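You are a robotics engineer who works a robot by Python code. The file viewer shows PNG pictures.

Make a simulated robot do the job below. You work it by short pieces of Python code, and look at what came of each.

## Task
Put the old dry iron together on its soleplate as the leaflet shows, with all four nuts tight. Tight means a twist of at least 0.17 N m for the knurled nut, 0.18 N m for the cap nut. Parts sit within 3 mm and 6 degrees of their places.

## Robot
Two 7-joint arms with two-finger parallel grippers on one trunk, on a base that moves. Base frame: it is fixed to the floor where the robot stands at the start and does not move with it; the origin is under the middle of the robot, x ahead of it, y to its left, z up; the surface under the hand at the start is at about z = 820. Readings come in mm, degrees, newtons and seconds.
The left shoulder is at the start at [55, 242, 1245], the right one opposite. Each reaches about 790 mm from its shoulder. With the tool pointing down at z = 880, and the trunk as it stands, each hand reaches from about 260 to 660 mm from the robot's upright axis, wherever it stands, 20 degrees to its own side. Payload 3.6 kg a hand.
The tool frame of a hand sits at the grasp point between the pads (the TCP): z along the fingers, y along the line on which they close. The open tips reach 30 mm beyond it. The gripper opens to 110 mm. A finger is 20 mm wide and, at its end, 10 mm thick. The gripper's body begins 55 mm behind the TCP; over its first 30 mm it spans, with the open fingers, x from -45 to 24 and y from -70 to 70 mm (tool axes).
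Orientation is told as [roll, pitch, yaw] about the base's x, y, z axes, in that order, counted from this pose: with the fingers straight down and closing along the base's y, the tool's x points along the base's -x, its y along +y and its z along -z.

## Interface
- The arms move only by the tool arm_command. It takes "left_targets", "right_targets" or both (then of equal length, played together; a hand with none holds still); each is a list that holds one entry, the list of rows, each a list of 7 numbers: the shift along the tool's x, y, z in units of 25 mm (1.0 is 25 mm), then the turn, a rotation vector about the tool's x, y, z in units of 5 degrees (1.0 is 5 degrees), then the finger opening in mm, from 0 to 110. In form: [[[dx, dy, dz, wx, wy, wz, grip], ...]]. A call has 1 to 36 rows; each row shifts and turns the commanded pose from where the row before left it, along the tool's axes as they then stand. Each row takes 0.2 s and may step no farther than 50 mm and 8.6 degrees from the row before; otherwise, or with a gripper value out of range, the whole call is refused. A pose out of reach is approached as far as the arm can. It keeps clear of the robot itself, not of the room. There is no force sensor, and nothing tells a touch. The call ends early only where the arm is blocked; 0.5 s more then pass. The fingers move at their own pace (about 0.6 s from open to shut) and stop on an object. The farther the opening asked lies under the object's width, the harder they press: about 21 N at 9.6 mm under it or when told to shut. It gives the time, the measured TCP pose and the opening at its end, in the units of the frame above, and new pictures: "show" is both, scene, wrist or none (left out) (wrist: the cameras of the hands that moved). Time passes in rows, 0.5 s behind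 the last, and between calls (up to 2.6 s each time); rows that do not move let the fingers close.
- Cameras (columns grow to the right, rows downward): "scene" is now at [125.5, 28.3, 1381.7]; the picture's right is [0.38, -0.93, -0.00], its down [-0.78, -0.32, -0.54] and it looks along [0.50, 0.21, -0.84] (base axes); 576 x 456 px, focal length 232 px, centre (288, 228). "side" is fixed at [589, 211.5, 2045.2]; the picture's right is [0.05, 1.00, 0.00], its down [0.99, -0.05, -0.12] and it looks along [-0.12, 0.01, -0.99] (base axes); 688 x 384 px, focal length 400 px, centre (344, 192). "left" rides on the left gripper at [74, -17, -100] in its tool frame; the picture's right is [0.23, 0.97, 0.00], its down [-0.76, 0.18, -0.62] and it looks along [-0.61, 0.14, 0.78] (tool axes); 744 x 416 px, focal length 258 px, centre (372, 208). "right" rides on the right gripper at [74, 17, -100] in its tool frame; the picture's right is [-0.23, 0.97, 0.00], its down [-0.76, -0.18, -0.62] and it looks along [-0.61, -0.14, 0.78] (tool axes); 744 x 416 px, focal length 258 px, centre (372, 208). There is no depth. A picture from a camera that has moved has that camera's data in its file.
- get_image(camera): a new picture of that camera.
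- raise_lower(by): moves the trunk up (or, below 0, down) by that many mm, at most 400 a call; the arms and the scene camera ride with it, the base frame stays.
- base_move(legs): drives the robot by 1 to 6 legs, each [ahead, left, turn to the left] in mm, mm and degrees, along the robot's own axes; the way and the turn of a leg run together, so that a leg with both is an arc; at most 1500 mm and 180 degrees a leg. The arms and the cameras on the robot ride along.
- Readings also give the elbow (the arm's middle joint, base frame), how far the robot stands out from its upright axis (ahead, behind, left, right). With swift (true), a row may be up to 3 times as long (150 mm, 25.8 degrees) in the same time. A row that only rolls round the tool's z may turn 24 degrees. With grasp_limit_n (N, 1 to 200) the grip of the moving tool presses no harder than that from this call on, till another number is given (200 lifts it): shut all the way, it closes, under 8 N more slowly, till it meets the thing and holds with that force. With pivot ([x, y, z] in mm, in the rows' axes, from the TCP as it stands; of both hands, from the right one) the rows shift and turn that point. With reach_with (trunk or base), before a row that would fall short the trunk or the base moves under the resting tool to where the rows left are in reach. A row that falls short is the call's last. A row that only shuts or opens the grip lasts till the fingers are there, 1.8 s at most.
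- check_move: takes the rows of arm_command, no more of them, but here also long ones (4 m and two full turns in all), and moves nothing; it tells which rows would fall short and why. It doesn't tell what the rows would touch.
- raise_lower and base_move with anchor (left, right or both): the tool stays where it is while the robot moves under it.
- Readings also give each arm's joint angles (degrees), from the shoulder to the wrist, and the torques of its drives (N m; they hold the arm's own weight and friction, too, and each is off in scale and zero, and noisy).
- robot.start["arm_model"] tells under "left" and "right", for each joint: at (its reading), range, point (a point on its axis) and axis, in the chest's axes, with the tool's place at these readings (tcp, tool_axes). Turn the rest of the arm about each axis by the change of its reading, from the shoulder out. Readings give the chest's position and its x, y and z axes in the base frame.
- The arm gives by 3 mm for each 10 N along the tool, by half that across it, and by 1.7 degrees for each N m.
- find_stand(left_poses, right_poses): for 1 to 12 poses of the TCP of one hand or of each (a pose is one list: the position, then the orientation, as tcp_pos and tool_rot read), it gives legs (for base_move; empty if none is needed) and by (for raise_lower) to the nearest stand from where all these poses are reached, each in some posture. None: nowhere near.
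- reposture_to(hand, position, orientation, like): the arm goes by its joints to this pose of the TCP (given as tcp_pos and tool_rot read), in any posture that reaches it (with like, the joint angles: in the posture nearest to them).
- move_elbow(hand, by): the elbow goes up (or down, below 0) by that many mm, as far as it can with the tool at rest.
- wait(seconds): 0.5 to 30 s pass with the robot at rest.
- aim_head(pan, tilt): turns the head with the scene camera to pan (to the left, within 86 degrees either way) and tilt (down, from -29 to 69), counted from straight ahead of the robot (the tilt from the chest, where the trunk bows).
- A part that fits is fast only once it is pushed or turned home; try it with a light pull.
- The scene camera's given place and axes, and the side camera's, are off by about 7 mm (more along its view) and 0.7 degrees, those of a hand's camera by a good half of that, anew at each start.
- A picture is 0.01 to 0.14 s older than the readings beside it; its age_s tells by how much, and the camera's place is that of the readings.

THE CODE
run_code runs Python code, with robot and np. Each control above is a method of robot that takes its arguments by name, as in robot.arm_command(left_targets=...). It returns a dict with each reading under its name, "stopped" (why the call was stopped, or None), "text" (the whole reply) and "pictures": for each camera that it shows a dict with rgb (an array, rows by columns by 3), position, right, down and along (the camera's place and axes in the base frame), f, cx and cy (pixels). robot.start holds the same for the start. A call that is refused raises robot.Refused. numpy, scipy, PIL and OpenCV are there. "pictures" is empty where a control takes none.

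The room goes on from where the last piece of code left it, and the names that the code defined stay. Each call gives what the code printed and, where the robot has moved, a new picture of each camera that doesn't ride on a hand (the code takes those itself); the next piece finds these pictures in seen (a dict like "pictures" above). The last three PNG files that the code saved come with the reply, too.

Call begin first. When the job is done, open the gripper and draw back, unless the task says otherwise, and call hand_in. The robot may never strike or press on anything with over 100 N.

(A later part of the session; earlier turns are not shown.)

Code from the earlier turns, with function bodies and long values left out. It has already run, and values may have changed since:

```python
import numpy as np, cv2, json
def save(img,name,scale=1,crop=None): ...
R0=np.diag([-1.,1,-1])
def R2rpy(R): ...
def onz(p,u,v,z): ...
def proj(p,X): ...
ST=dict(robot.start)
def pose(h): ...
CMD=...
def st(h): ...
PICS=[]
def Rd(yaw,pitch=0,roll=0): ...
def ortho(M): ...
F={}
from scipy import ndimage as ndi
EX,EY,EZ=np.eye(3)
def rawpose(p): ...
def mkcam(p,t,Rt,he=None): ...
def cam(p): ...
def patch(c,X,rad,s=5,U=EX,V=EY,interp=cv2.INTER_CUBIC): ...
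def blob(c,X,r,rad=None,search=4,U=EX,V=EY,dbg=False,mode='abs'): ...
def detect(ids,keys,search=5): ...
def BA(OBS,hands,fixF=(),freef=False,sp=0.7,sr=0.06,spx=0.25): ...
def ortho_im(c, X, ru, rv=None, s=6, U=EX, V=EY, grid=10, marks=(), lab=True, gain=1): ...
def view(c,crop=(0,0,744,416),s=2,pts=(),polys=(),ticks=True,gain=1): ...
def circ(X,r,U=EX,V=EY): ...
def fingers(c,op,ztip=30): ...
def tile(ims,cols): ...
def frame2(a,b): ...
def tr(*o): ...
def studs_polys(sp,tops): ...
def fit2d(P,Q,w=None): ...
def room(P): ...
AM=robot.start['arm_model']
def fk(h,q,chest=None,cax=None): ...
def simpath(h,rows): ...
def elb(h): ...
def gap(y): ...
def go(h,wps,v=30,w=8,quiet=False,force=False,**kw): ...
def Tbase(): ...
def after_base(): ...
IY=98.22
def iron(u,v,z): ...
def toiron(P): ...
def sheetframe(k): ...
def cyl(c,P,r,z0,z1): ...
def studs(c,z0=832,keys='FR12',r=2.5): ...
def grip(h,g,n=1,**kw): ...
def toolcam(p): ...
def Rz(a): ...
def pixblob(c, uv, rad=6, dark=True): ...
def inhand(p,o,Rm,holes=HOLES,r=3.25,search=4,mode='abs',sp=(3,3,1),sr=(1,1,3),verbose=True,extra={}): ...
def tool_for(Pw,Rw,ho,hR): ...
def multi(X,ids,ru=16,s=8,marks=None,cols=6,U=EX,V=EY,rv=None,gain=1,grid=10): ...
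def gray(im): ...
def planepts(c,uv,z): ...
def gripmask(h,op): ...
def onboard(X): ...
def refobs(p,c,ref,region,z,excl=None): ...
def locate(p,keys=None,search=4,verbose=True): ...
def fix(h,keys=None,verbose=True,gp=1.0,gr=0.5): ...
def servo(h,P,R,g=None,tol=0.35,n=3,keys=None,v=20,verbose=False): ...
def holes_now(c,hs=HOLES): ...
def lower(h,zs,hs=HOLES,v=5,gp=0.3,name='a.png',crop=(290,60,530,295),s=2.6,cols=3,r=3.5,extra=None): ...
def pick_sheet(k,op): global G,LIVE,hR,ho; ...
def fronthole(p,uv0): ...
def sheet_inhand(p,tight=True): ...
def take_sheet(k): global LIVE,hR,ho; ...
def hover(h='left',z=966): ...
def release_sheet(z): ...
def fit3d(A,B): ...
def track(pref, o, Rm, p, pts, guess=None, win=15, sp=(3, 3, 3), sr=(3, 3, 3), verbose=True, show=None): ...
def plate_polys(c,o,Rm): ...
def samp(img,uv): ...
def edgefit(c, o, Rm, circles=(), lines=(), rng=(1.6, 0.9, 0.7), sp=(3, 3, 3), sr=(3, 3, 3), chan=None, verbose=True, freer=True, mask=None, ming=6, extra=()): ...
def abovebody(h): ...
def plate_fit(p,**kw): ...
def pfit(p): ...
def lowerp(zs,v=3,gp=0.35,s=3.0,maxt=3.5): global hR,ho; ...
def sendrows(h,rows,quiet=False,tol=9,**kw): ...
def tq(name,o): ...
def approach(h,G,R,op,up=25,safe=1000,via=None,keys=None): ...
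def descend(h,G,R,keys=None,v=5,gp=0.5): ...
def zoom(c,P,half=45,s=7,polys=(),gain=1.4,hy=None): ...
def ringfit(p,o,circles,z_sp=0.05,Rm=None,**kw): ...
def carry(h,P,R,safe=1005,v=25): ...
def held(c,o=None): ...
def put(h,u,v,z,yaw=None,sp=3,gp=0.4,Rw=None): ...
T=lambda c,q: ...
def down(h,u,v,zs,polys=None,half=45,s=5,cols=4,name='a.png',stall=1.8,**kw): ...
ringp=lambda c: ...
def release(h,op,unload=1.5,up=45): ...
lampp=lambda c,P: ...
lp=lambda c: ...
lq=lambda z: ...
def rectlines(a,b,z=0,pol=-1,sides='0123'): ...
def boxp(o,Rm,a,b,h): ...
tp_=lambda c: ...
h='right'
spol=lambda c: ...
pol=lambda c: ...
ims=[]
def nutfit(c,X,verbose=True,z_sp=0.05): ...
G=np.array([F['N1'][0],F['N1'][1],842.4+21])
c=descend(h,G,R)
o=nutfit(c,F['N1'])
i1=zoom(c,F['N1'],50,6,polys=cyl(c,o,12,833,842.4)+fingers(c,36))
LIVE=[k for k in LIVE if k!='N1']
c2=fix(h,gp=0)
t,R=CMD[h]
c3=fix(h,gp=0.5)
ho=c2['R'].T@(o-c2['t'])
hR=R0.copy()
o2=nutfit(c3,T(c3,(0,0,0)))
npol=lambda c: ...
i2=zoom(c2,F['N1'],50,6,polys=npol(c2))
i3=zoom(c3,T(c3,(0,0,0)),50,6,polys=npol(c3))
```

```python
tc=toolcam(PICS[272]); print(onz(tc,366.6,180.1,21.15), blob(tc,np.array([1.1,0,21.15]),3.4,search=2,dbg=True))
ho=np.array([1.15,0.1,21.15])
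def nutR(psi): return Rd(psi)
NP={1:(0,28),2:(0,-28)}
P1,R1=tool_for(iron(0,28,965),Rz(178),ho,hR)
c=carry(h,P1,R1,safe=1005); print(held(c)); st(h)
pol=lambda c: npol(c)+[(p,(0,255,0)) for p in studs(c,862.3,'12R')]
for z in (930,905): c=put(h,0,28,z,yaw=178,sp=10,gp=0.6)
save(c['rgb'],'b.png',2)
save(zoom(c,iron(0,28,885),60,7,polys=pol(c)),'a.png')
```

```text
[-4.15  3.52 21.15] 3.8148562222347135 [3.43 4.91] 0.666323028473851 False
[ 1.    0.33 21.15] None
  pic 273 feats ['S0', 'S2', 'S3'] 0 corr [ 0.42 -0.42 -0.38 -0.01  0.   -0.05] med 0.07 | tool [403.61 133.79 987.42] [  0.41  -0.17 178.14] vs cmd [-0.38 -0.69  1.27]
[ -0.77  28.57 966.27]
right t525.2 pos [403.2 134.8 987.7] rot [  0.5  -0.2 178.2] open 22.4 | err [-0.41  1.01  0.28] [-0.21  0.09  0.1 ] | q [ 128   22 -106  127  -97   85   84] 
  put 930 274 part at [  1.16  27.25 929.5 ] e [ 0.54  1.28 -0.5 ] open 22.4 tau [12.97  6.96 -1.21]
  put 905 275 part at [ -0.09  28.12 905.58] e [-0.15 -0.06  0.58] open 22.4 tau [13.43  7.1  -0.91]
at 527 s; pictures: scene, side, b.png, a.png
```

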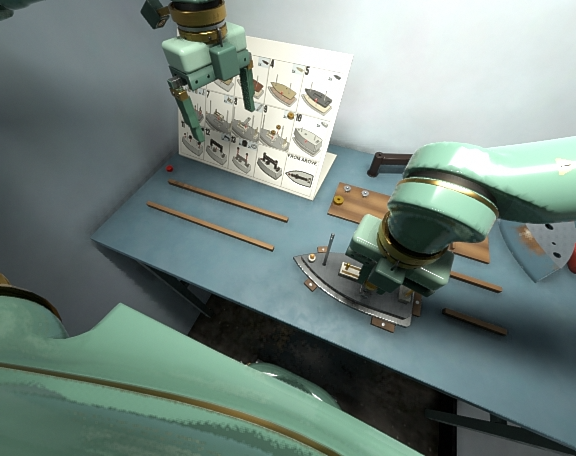

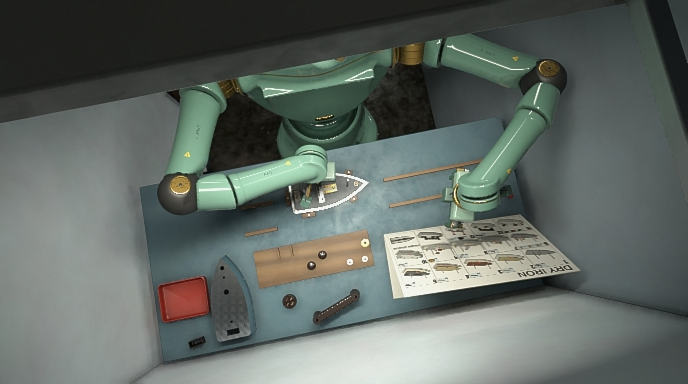

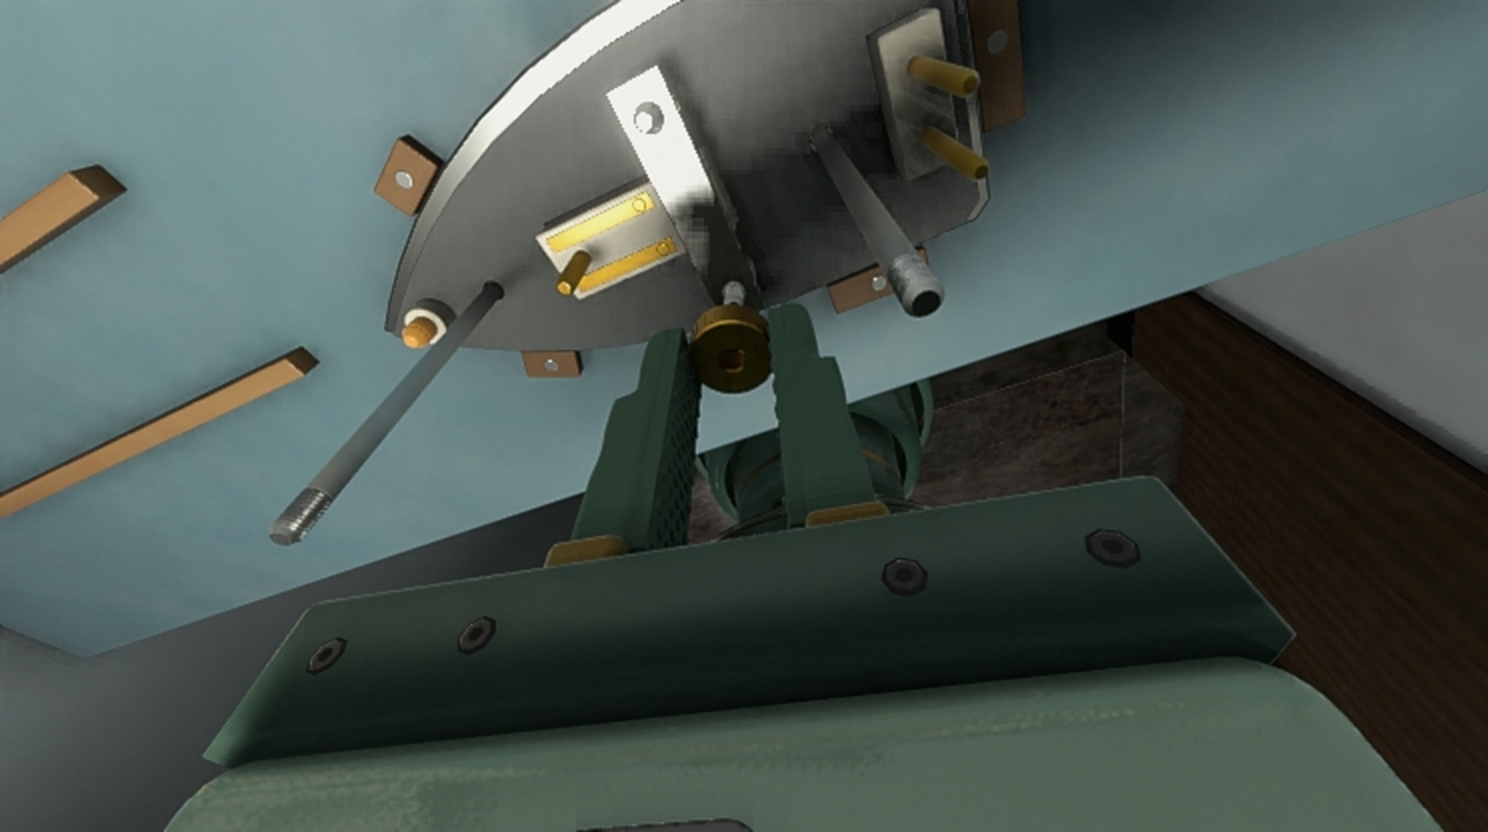

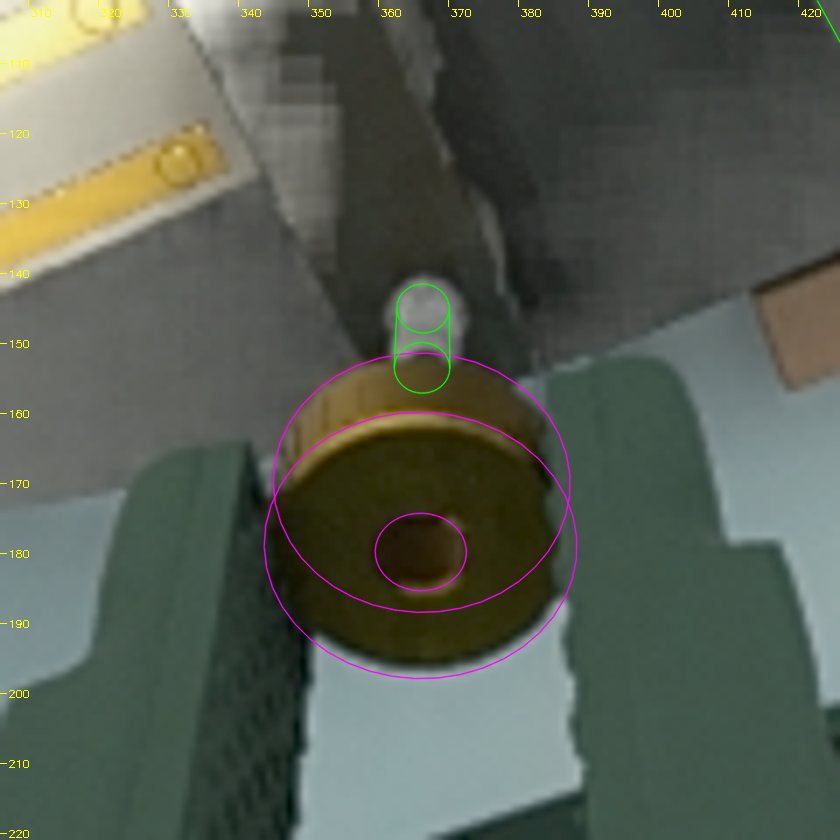

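```python
c=down(h,0,28,[896,891.5,889.5,887.8,886.3,884.8,883.3,881.8,880.3],pol,half=50,s=4.5,cols=4,gp=0.3,yaw=178,stall=1.3)
print(ST[h+'_joint torques'])
```

```text
put 896 276 part at [  0.17  27.01 895.72] e [ 0.92  0.33 -0.28] open 22.4 tau [13.01  6.9  -0.96]
  put 891.5 277 part at [ -0.09  26.8  890.84] e [ 1.27 -0.07 -0.65] open 22.4 tau [13.2   6.97 -0.7 ]
  put 889.5 278 part at [  0.79  27.9  889.62] e [0.04 0.69 0.12] open 22.4 tau [12.66  6.84 -0.68]
  put 887.8 279 part at [  0.28  28.13 888.41] e [-0.18  0.34  0.61] open 22.4 tau [12.87  6.61 -0.69]
  put 886.3 280 part at [ -0.23  28.39 885.72] e [-0.36 -0.25 -0.58] open 22.4 tau [13.26  6.91 -0.53]
  put 884.8 281 part at [  0.05  28.17 884.71] e [-0.19  0.07 -0.09] open 22.4 tau [13.07  6.83 -0.15]
  put 883.3 282 part at [ -0.06  28.38 884.14] e [-0.39 -0.07  0.84] open 22.4 tau [12.18  6.77 -0.22]
  put 881.8 283 part at [ -0.08  28.   881.38] e [ 0.03 -0.06 -0.42] open 22.4 tau [12.74  8.14 -1.05]
  put 880.3 284 part at [ -0.18  27.97 879.9 ] e [ 0.11 -0.23 -0.4 ] open 22.4 tau [12.7   7.75 -1.04]
[12.7, 0.26, 7.75, -1.04, -0.21, -0.48, -0.02]
at 534 s; pictures: scene, side, a.png
```

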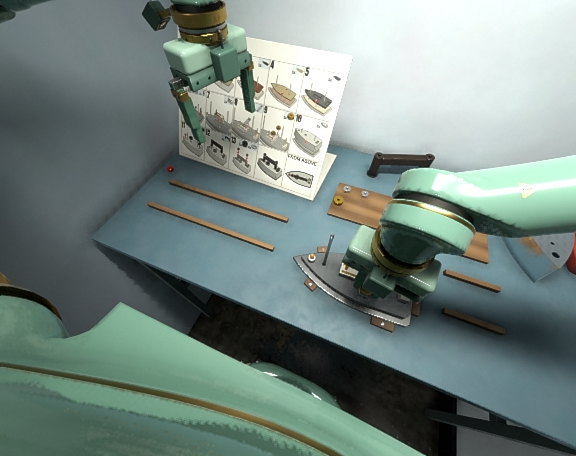

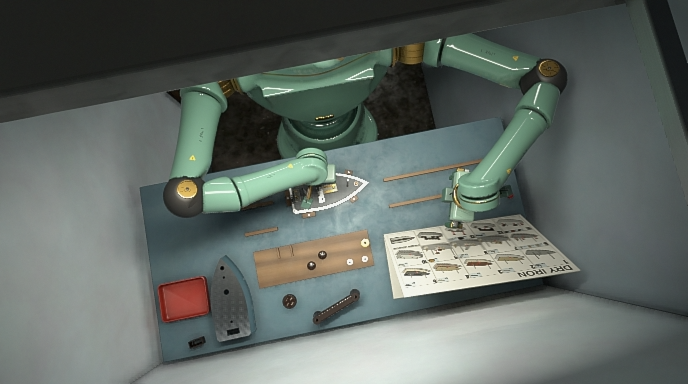

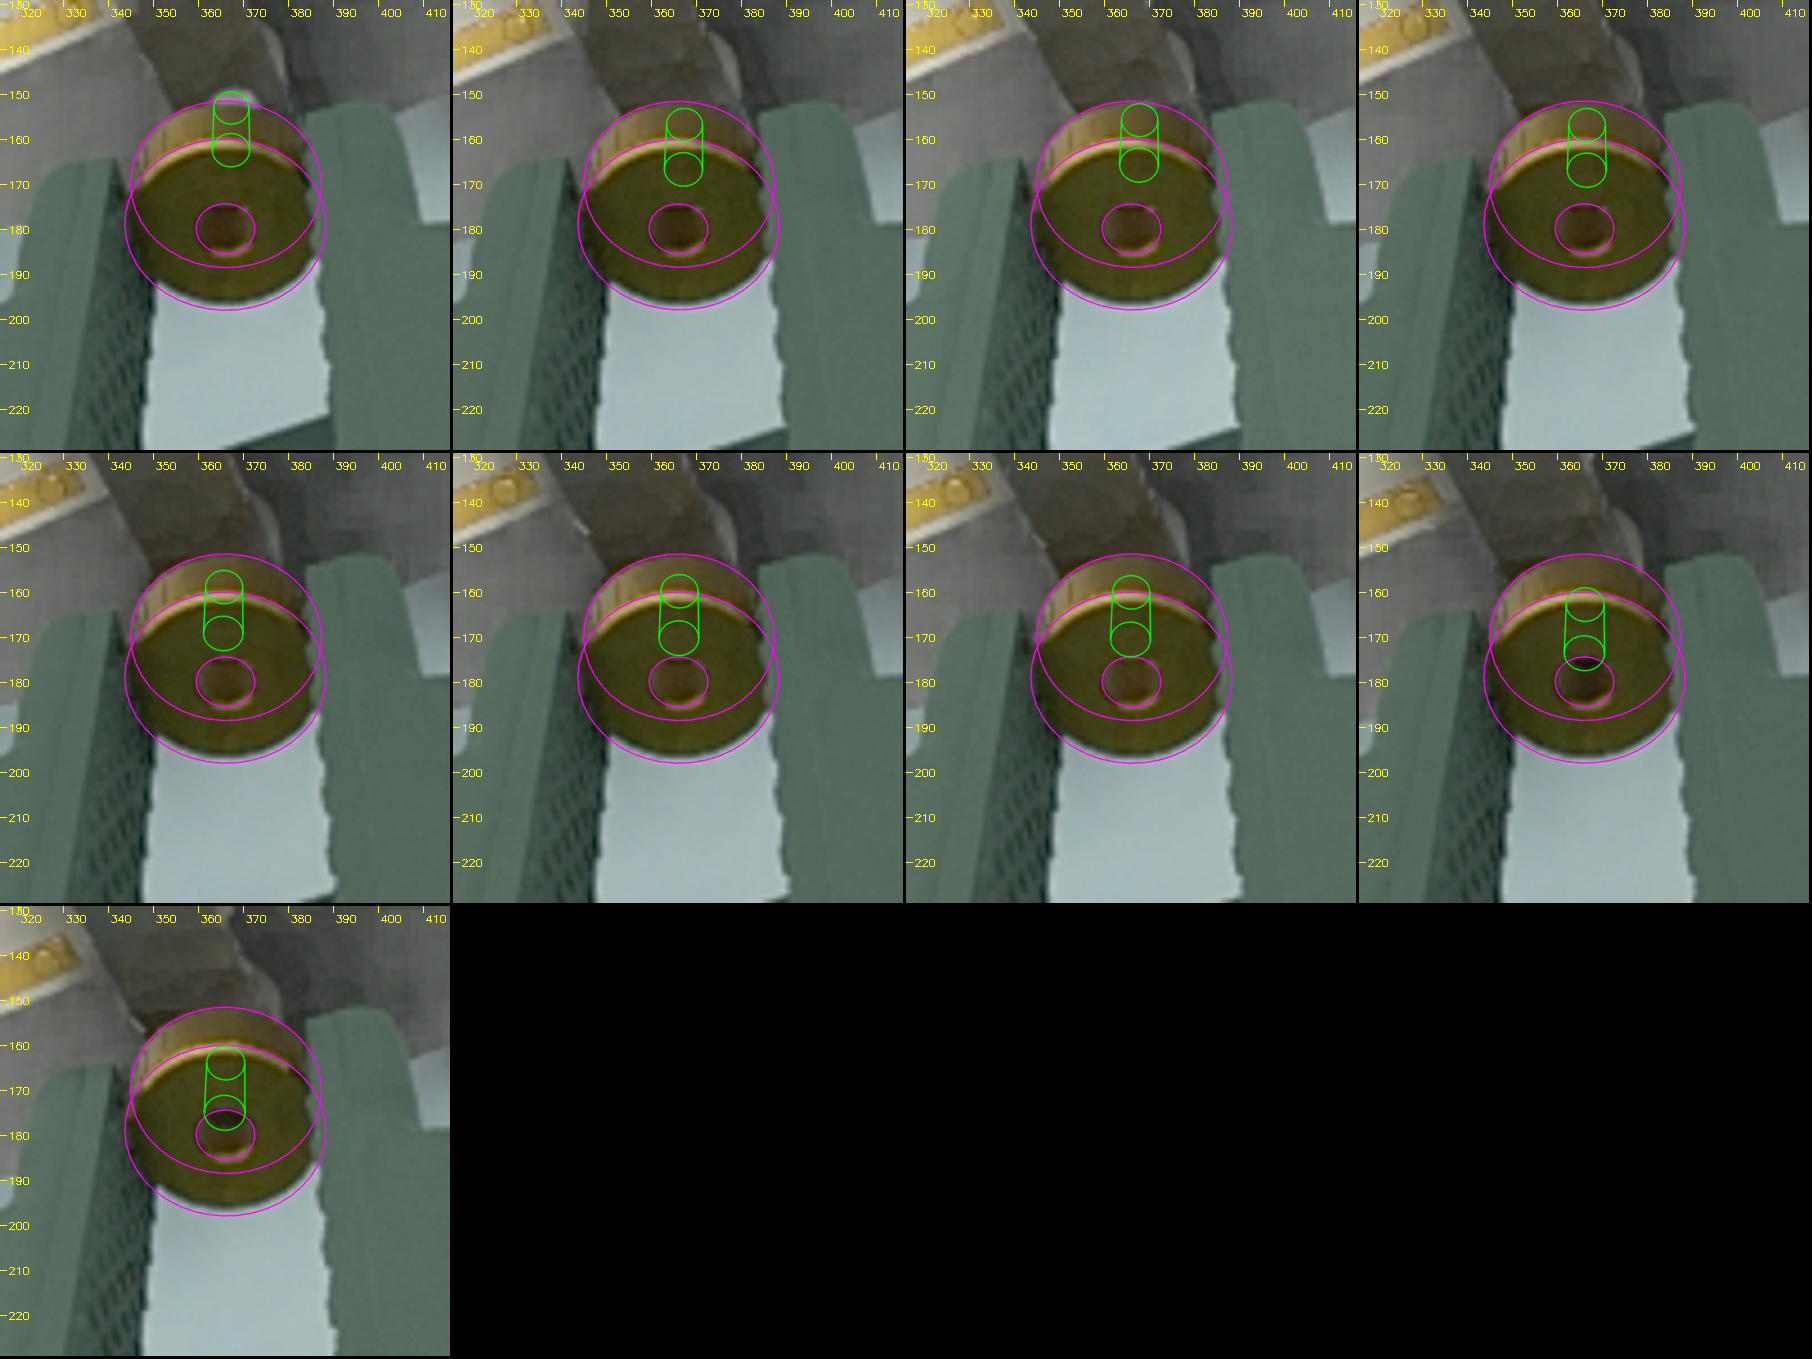

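```python
c=down(h,0,28,[879.2,878.2,877.2,876.2,875.2],pol,half=50,s=4.5,cols=4,gp=0.15,yaw=178,stall=1.2)
print(ST[h+'_joint torques']); st(h)
```

```text
put 879.2 285 part at [ -0.11  27.97 879.96] e [ 0.07 -0.16  0.76] open 22.4 tau [11.87  7.13  0.1 ]
  put 878.2 286 part at [ -0.16  27.99 879.96] e [ 0.04 -0.22  1.76] open 22.4 tau [11.31  6.56  0.21]
  STALL
[11.31, 0.6, 6.56, 0.21, 0.09, -0.59, -0.06]
right t534.8 pos [403.5 133.8 900.7] rot [ -0.2   0.  177.9] open 22.4 | err [-0.5  -0.65  1.09] [ 0.15 -0.01 -0.08] | q [ 118   18 -115  127 -110   77   93]
at 535 s; pictures: scene, side, a.png
```

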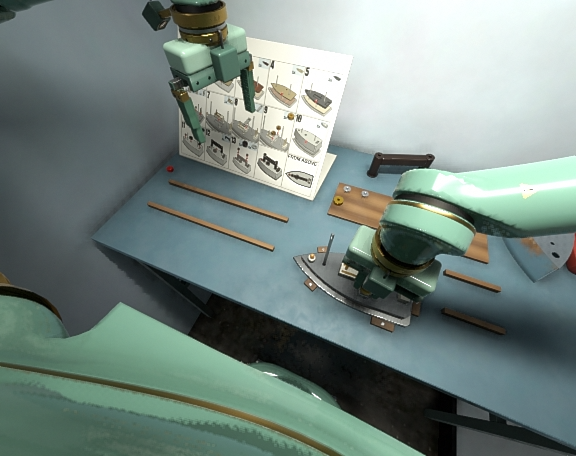

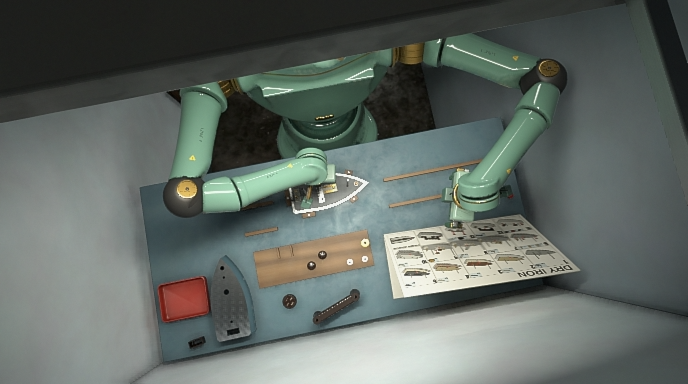

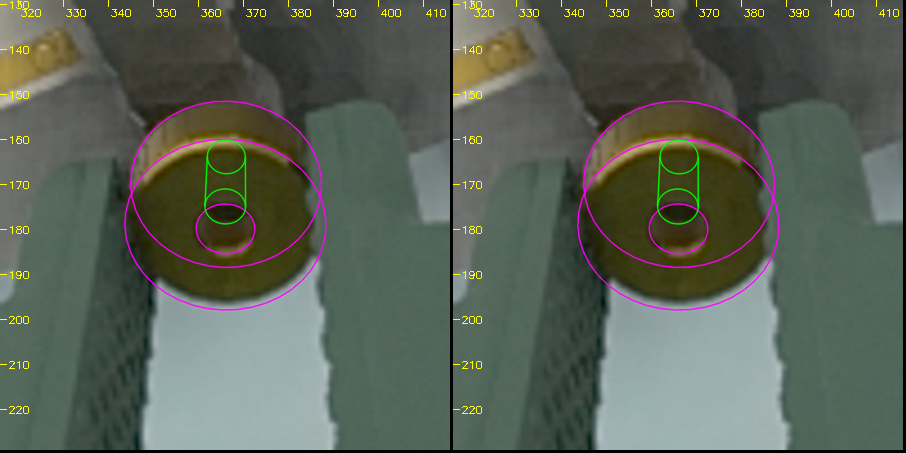

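```python
def yawof(R): return R2rpy(R)[2]%360
def turn(h,C,dpsi,dz=0,step=5,g=None,rest=1):
    p,R=CMD[h]; n=max(1,int(np.ceil(abs(dpsi)/step))); C=np.array([C[0],C[1],p[2]]); wps=[]
    for i in range(1,n+1):
        M=Rz(dpsi*i/n); wps.append((C+M@(p-C)+[0,0,dz*i/n],M@R,g))
    wps+=[(None,None,g)]*rest
    go(h,wps,quiet=True,w=8.4)
def rep(h,tag='',gp=0):
    c=fix(h,gp=gp,gr=0,verbose=False); p,R=pose(h)
    print(f"  {tag} pic {c['id']} yaw cmd {yawof(CMD[h][1]):.1f} seen {yawof(c['R'])-yawof(CMD[h][1]):+.2f} read {yawof(R)-yawof(CMD[h][1]):+.2f} | nut",held(c),'e',c['t']-CMD[h][0],'| q7',round(ST[h+'_joint angles'][6],1),'tau',np.array(ST[h+'_joint torques'])[[0,2,3,6]],'op',ST[h+'_opening']); return c
C1=iron(0,28,0); ims=[]
for i in range(4):
    turn(h,C1,-18); c=rep(h); ims.append(zoom(c,T(c,(0,0,0)),50,4.5,polys=pol(c),gain=1.7))
save(tile(ims,4),'a.png'); save(c['rgb'],'b.png',2)
```

```text
pic 287 yaw cmd 160.0 seen -0.08 read +0.02 | nut [ -0.42  28.   880.01] e [ 0.02 -0.39  1.54] | q7 109.9 tau [11.48  7.04 -0.63 -0.04] op 22.4
   pic 288 yaw cmd 142.0 seen +0.17 read +0.12 | nut [ -0.42  28.01 880.24] e [-0.05 -0.45  1.77] | q7 126.9 tau [10.29  6.11  0.24 -0.03] op 22.4
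   pic 289 yaw cmd 124.0 seen -0.04 read -0.08 | nut [ -0.37  28.14 879.95] e [-0.04 -0.37  1.49] | q7 143.5 tau [10.82  6.51 -0.68  0.01] op 22.4
   pic 290 yaw cmd 106.0 seen +0.10 read +0.12 | nut [ -0.27  28.13 879.53] e [-0.03 -0.25  1.06] | q7 160.0 tau [11.68  6.54 -0.63 -0.01] op 22.4
at 539 s; pictures: scene, side, a.png, b.png
```

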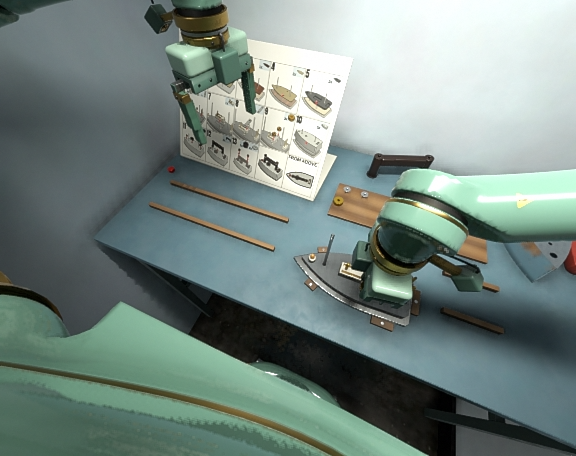

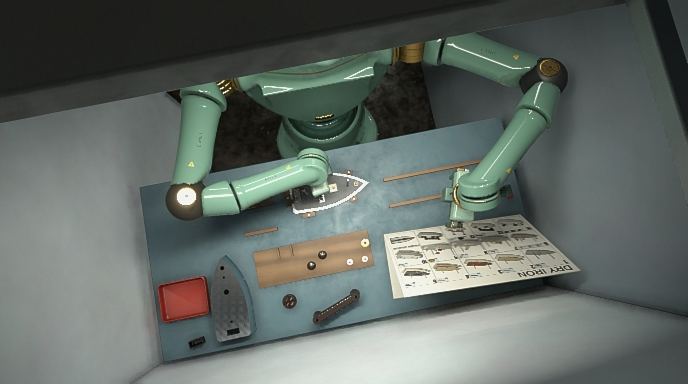

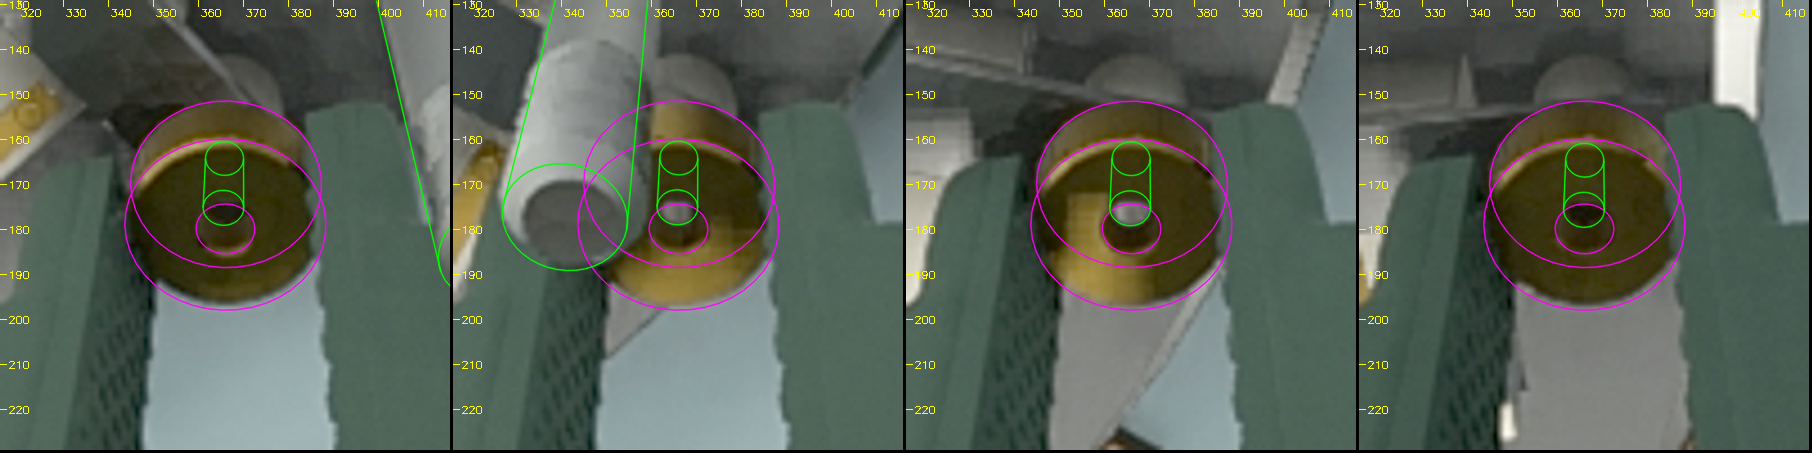

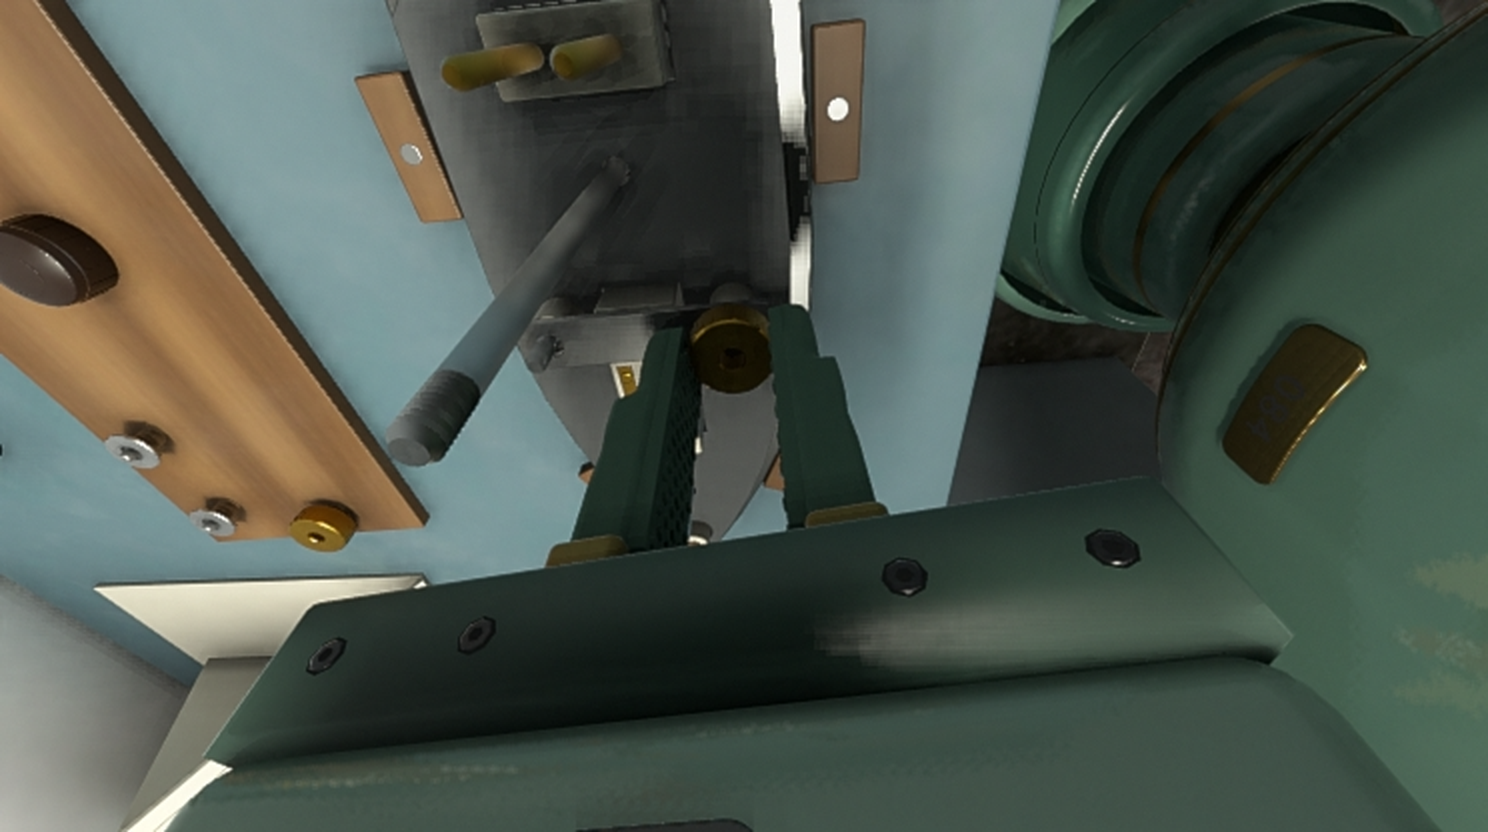

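```python
def regrip(h,C,psi0,ztcp,op=34,gr=12,show=True):
    global ho
    c=fix(h,gp=0,gr=0,verbose=False); ez=c['t'][2]-CMD[h][0][2]
    if ez>0.6 and ST[h+'_opening']<op-4: go(h,[(CMD[h][0]+[0,0,ez-0.4],None,None)],quiet=True); CMD[h][0]=CMD[h][0]+[0,0,0.4]
    grip(h,op,1)
    d=(psi0-yawof(CMD[h][1]))%360
    if d>300: d-=360
    turn(h,C,d,step=8,g=op,rest=0)
    G=np.array([C[0],C[1],ztcp])
    go(h,[(G,Rd(psi0),op,3),(None,None,op)],quiet=True); c=fix(h,gp=0.6,gr=0.3,verbose=False)
    if np.linalg.norm((c['t']-G)[:2])>0.5:
        go(h,[(G,Rd(psi0),op,3),(None,None,op)],quiet=True); c=fix(h,gp=0.3,gr=0.2,verbose=False)
    print('  regrip pic',c['id'],'off',c['t']-G,'tau7',ST[h+'_joint torques'][6])
    grip(h,gr,2); return c
def nutz(c,C,z0):
    o=edgefit(c,np.array([C[0],C[1],z0]),c['R']@R0,circles=[((0,0,0),11.3,0,-60,60),((0,0,0),3.4,0)],sp=(0.1,0.1,3),sr=(0.001,)*3,verbose=False,rng=(1.4,0.9,0.6),freer=False)[0]
    return o[2]
zn=879.5; ims=[]
for k in range(2):
    c=regrip(h,C1,178,zn+21); print('nut z seen',nutz(c,C1,zn))
    ho=c['R'].T@(np.array([C1[0],C1[1],zn])-c['t'])
    ims.append(zoom(c,T(c,(0,0,0)),50,4.5,polys=pol(c),gain=1.7))
    for i in range(3):
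        turn(h,C1,-25,dz=-0.35); c=rep(h)
        if abs(ST[h+'_joint torques'][6])>0.15: break
    zn=held(c)[2]; ims.append(zoom(c,T(c,(0,0,0)),50,4.5,polys=pol(c),gain=1.7))
    if abs(ST[h+'_joint torques'][6])>0.15: break
save(tile(ims,4),'a.png')
```

```text
grip 34 -> 34.4
  regrip pic 293 off [ 0.45  0.23 -0.59] tau7 -0.06
   grip 12 -> 22.6
nut z seen 879.4055511828948
   pic 294 yaw cmd 153.0 seen -0.02 read -0.08 | nut [ -0.25  28.36 880.33] e [-0.03 -0.32  0.77] | q7 116.0 tau [12.74  7.08 -1.1  -0.01] op 22.6
   pic 295 yaw cmd 128.0 seen +0.17 read +0.12 | nut [ -0.02  28.2  880.69] e [ 0.05 -0.16  1.48] | q7 139.7 tau [12.7   7.07 -1.26 -0.01] op 22.6
   pic 296 yaw cmd 103.0 seen -0.17 read -0.18 | nut [  0.1   28.2  879.89] e [-0.05 -0.14  1.02] | q7 163.7 tau [12.01  6.56 -1.01  0.  ] op 22.6
   grip 34 -> 33.5
  regrip pic 299 off [-0.53  0.39 -0.75] tau7 -0.03
   grip 12 -> 22.1
nut z seen 882.599271560574
   pic 300 yaw cmd 153.0 seen +0.24 read +0.15 | nut [ -0.44  28.05 880.03] e [-0.17 -0.01 -0.02] | q7 116.0 tau [13.98  7.79 -1.56 -0.01] op 22.1
   pic 301 yaw cmd 128.0 seen +0.37 read +0.35 | nut [ -0.43  28.15 880.13] e [-0.08  0.04  0.42] | q7 139.5 tau [13.83  8.15 -1.32 -0.05] op 22.1
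   pic 302 yaw cmd 103.0 seen -0.08 read -0.05 | nut [ -0.39  28.28 879.52] e [0.   0.01 0.16] | q7 163.6 tau [13.99  8.23 -1.5   0.  ] op 22.1
at 558 s; pictures: scene, side, a.png
```

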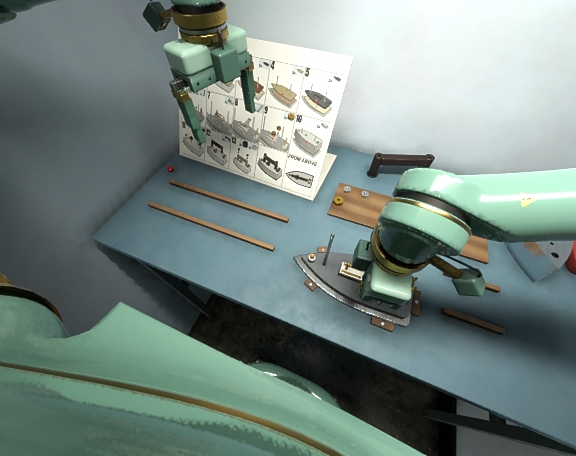

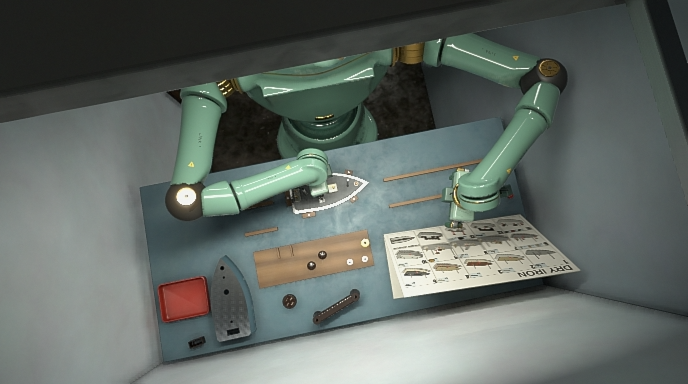

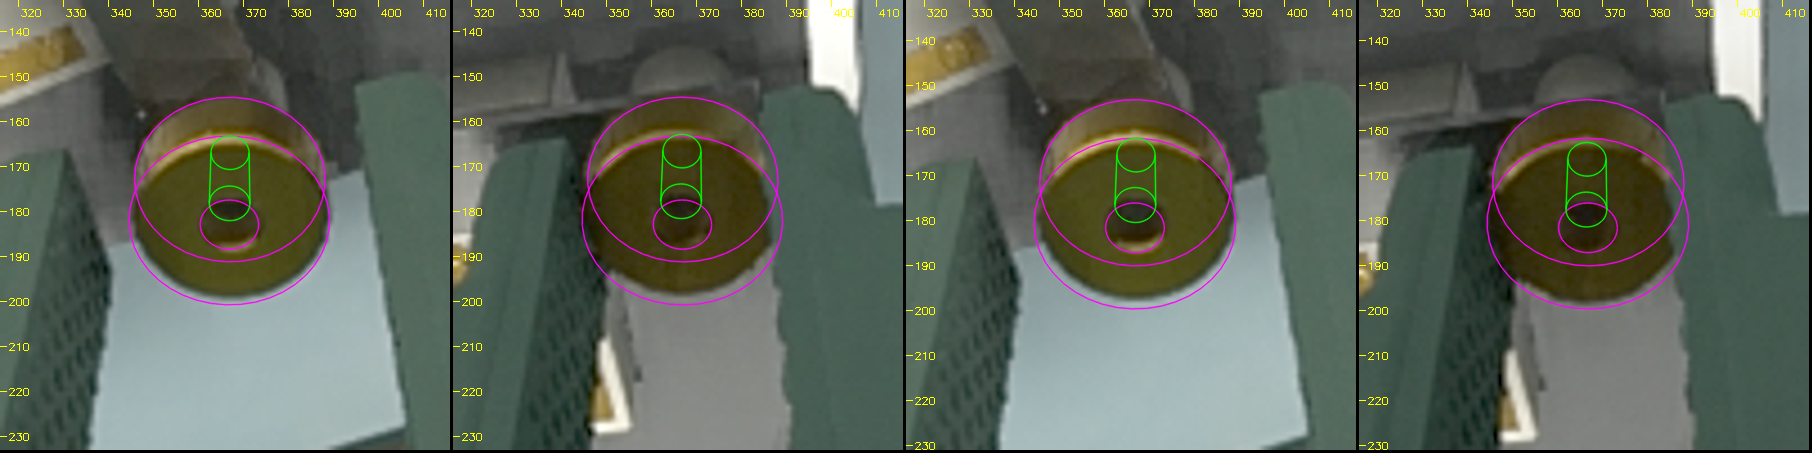

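```python
def nutz(c,C,z0,r=11.35,a=35):
    ang=np.radians(np.linspace(-a,a,15)); Rm=c['R']@R0; img=c['rgb'][...,2].astype(float)
    zs=np.arange(z0-4,z0+4,0.05)
    P=np.array([C[0],C[1],0])+r*(np.cos(ang)[:,None]*Rm[:,0]+np.sin(ang)[:,None]*Rm[:,1])*[1,1,0]
    pr=samp(img,proj(c,P[:,None]+zs[None,:,None]*EZ)).mean(0)
    g=ndi.gaussian_filter1d(pr,4,order=1,mode='nearest'); return round(float(zs[g.argmax()]),2)
for i in range(283,303): print(i,round(yawof(cam(i)['R'])),nutz(cam(i),C1,879),end=' | ')
```

```text
283 178 881.35 | 284 178 879.5 | 285 178 879.55 | 286 178 879.6 | 287 160 879.55 | 288 142 879.9 | 289 124 879.6 | 290 106 879.05 | 291 106 879.05 | 292 178 879.4 | 293 178 879.3 | 294 153 879.55 | 295 128 879.55 | 296 103 878.8 | 297 103 878.8 | 298 178 879.25 | 299 178 879.1 | 300 153 879.65 | 301 128 879.45 | 302 103 878.7 |
at 558 s; pictures: none, as the robot has not moved
```

```python
t,R=CMD[h]
go(h,[(t+[0,0,2.0],None,None),(None,None,None)],quiet=True); c=rep(h,'pull'); print('nut z',nutz(c,C1,879))
go(h,[(t,None,None),(None,None,None)],quiet=True)
TOT={1:222,2:0}
def strokes(n,key,C,psi0,psi1,zn,parts=3,lim=0.12,dzs=-0.9,depth=21,zf=None,op=34,gr=12):
    global ho
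    zf=zf or nutz
    for k in range(n):
        c=regrip(h,C,psi0,zn+depth,op=op,gr=gr); z=zf(c,C,zn)
        if abs(z-zn)<1.5: zn=z
        ho=c['R'].T@(np.array([C[0],C[1],zn])-c['t']); taus=[]
        for i in range(parts):
            turn(h,C,(psi1-psi0)/parts,dz=dzs/parts); TOT[key]+=(psi0-psi1)/parts; taus.append(ST[h+'_joint torques'][6])
            if abs(taus[-1])>lim: break
        c=fix(h,gp=0,gr=0,verbose=False)
        print(f'stroke total {TOT[key]:.0f} z start {z} end {zf(c,C,zn)} tau7',taus,'e',c['t']-CMD[h][0],'q7',round(ST[h+'_joint angles'][6]),'t',ST['t'])
        if abs(taus[-1])>lim: print('TORQUE'); break
    return zn,c
zn,c=strokes(4,1,C1,178,103,879.1)
save(zoom(c,T(c,(0,0,0)),60,6,polys=pol(c),gain=1.7),'a.png')
```

```text
pull pic 303 yaw cmd 103.0 seen -0.14 read -0.15 | nut [ -0.37  28.19 879.61] e [ 0.12  0.04 -1.75] | q7 163.6 tau [15.22  8.7  -1.26 -0.02] op 22.1
nut z 878.8
   grip 34 -> 34.2
  regrip pic 305 off [ 0.25 -0.2  -0.14] tau7 -0.08
   grip 12 -> 22.5
stroke total 297 z start 878.85 end 878.65 tau7 [0.01, -0.04, 0.0] e [ 0.21 -0.38  1.24] q7 164 t 568.1
   grip 34 -> 33.6
  regrip pic 308 off [-0.04  0.31 -1.15] tau7 -0.03
   grip 12 -> 21.9
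stroke total 372 z start 878.7 end 878.35 tau7 [-0.05, -0.01, -0.05] e [-0.05 -0.17 -0.13] q7 164 t 577.1
   grip 34 -> 34.1
  regrip pic 311 off [-0.08  0.1  -1.5 ] tau7 -0.02
   grip 12 -> 22.4
stroke total 447 z start 878.65 end 878.05 tau7 [-0.06, 0.01, 0.0] e [-0.04 -0.69  0.39] q7 164 t 585.4
   grip 34 -> 33.7
  regrip pic 314 off [ 0.16 -0.22 -1.21] tau7 -0.06
   grip 12 -> 22.1
stroke total 522 z start 878.3 end 877.75 tau7 [-0.02, -0.05, -0.01] e [ 0.23 -0.7   0.12] q7 164 t 594.2
at 594 s; pictures: scene, side, a.png
```

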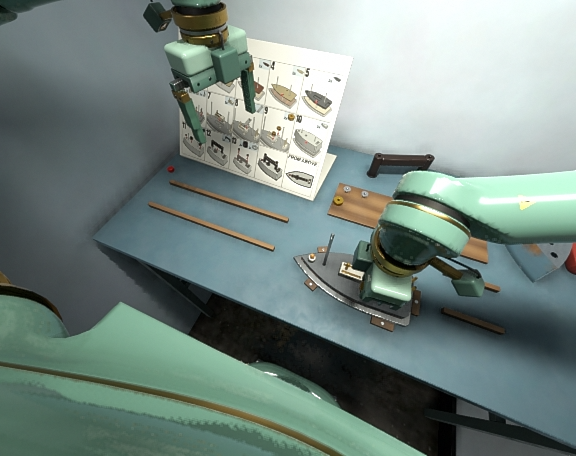

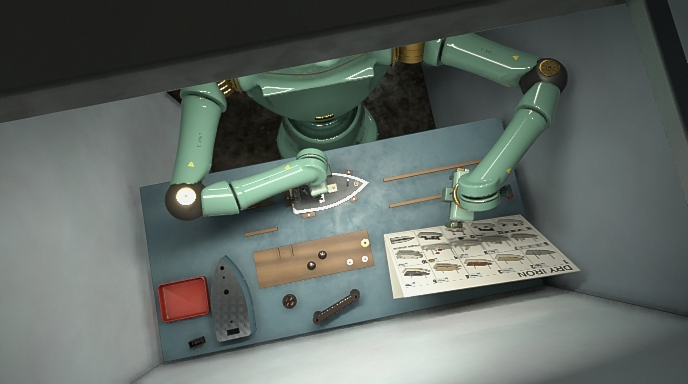

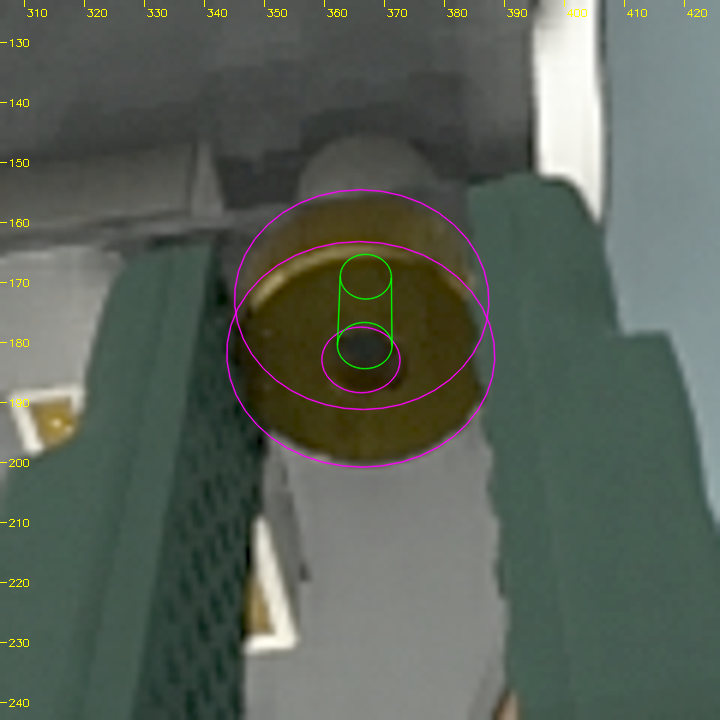

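```python
zn,c=strokes(7,1,C1,178,103,878.1,parts=4,lim=0.11)
save(zoom(c,T(c,(0,0,0)),60,6,polys=pol(c),gain=1.7),'a.png')
```

```text
grip 34 -> 34.4
  regrip pic 318 off [-0.34 -0.14 -0.05] tau7 -0.04
   grip 12 -> 22.9
stroke total 597 z start 878.0 end 877.75 tau7 [-0.03, 0.0, 0.0, -0.01] e [-0.03 -0.18  0.47] q7 164 t 603.6
   grip 34 -> 33.8
  regrip pic 322 off [-0.55 -0.13 -0.17] tau7 -0.05
   grip 12 -> 22.0
stroke total 672 z start 877.9 end 877.25 tau7 [-0.06, -0.04, -0.01, -0.03] e [-0.03 -0.29  0.54] q7 164 t 612.9
   grip 34 -> 34.4
  regrip pic 326 off [ 0.15 -0.37 -1.27] tau7 -0.05
   grip 12 -> 22.7
stroke total 747 z start 877.6 end 877.0 tau7 [-0.01, 0.0, -0.02, -0.02] e [ 0.19 -0.47  0.18] q7 164 t 622.2
   grip 34 -> 33.6
  regrip pic 330 off [ 0.35 -0.94 -0.51] tau7 -0.11
   grip 12 -> 22.3
stroke total 822 z start 877.65 end 876.8 tau7 [-0.01, -0.01, -0.01, -0.02] e [ 0.17 -0.53  0.06] q7 164 t 631.7
   grip 34 -> 33.9
  regrip pic 334 off [-0.75  0.87 -0.41] tau7 -0.08
   grip 12 -> 22.8
stroke total 897 z start 877.35 end 876.75 tau7 [-0.03, -0.02, 0.0, -0.05] e [-0.34  0.44  0.46] q7 164 t 641.4
   grip 34 -> 33.5
  regrip pic 338 off [0.25 0.24 0.46] tau7 -0.03
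   grip 12 -> 22.1
stroke total 972 z start 877.05 end 876.75 tau7 [-0.06, -0.05, -0.02, -0.01] e [-0.06  0.2   0.73] q7 165 t 650.8
   grip 34 -> 34.0
  regrip pic 342 off [-0.65  0.16 -0.31] tau7 -0.07
   grip 12 -> 22.7
stroke total 1047 z start 877.05 end 876.3 tau7 [-0.03, -0.03, -0.01, -0.01] e [-0.15  0.32  0.77] q7 164 t 660.4
at 660 s; pictures: scene, side, a.png
```

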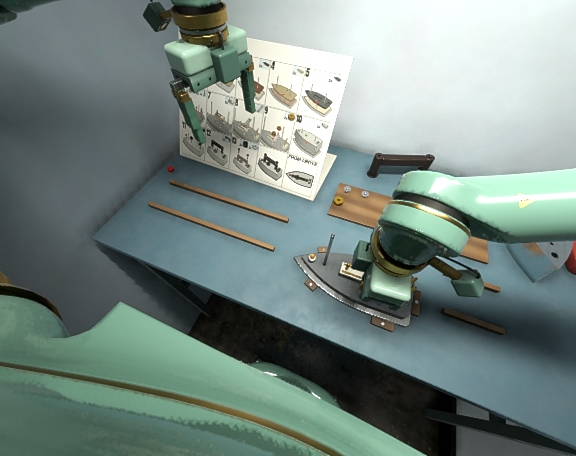

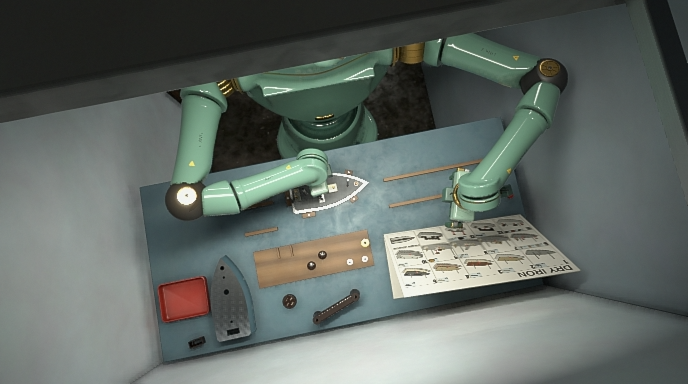

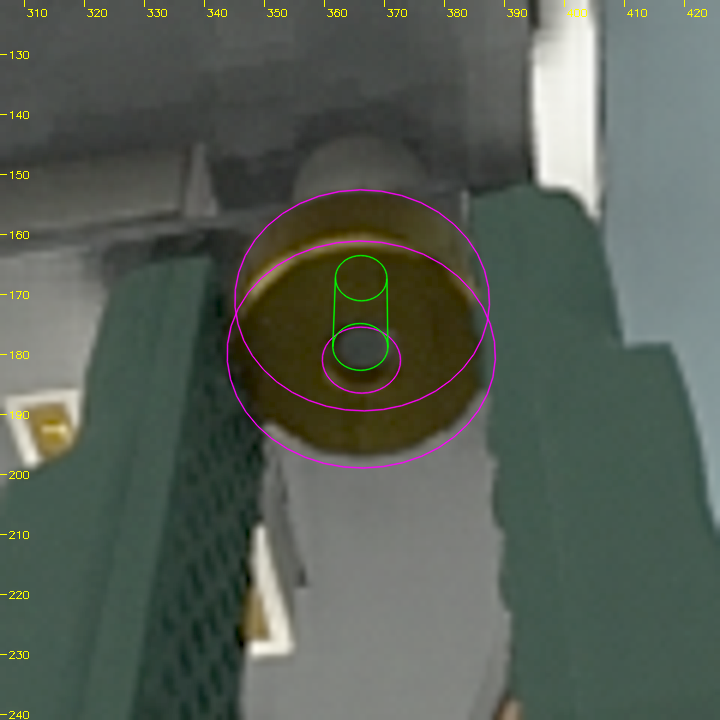

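```python
c=release(h,34,unload=0.5,up=40)
t,R=CMD[h]; go(h,[(t+[0,0,70],None,34,15)],quiet=True)
st('left'); st('right')
for hh in('left','right'): print(hh,np.array(AM[hh]['range']).round().tolist())
save(zoom(c,iron(0,10,870),80,6,polys=boxp(iron(0,0,862.3),Rz(IY),7.5,38,3),gain=1.7),'a.png')
```

```text
grip 34 -> 33.7
left t664.6 pos [ 499.3  481.5 1051. ] rot [  0.1   0.2 -99.9] open 110.3 | err [-0.7  1.5  1. ] [0. 0. 0.] | q [ 125   54 -102  104  143 -115  -21] 
right t664.6 pos [ 404.7  134.9 1006.7] rot [ -0.2   0.3 102.7] open 33.7 | err [-0.59 -0.11 -0.57] [-0.1  -0.22 -0.15] | q [ 122   23  -98  126 -102   96  156] 
left [[-66.0, 170.0], [-23.0, 147.0], [-147.0, 147.0], [2.0, 144.0], [-164.0, 164.0], [-164.0, 164.0], [-172.0, 172.0]]
right [[-66.0, 170.0], [-23.0, 147.0], [-147.0, 147.0], [2.0, 144.0], [-164.0, 164.0], [-164.0, 164.0], [-172.0, 172.0]]
at 665 s; pictures: scene, side, a.png
```

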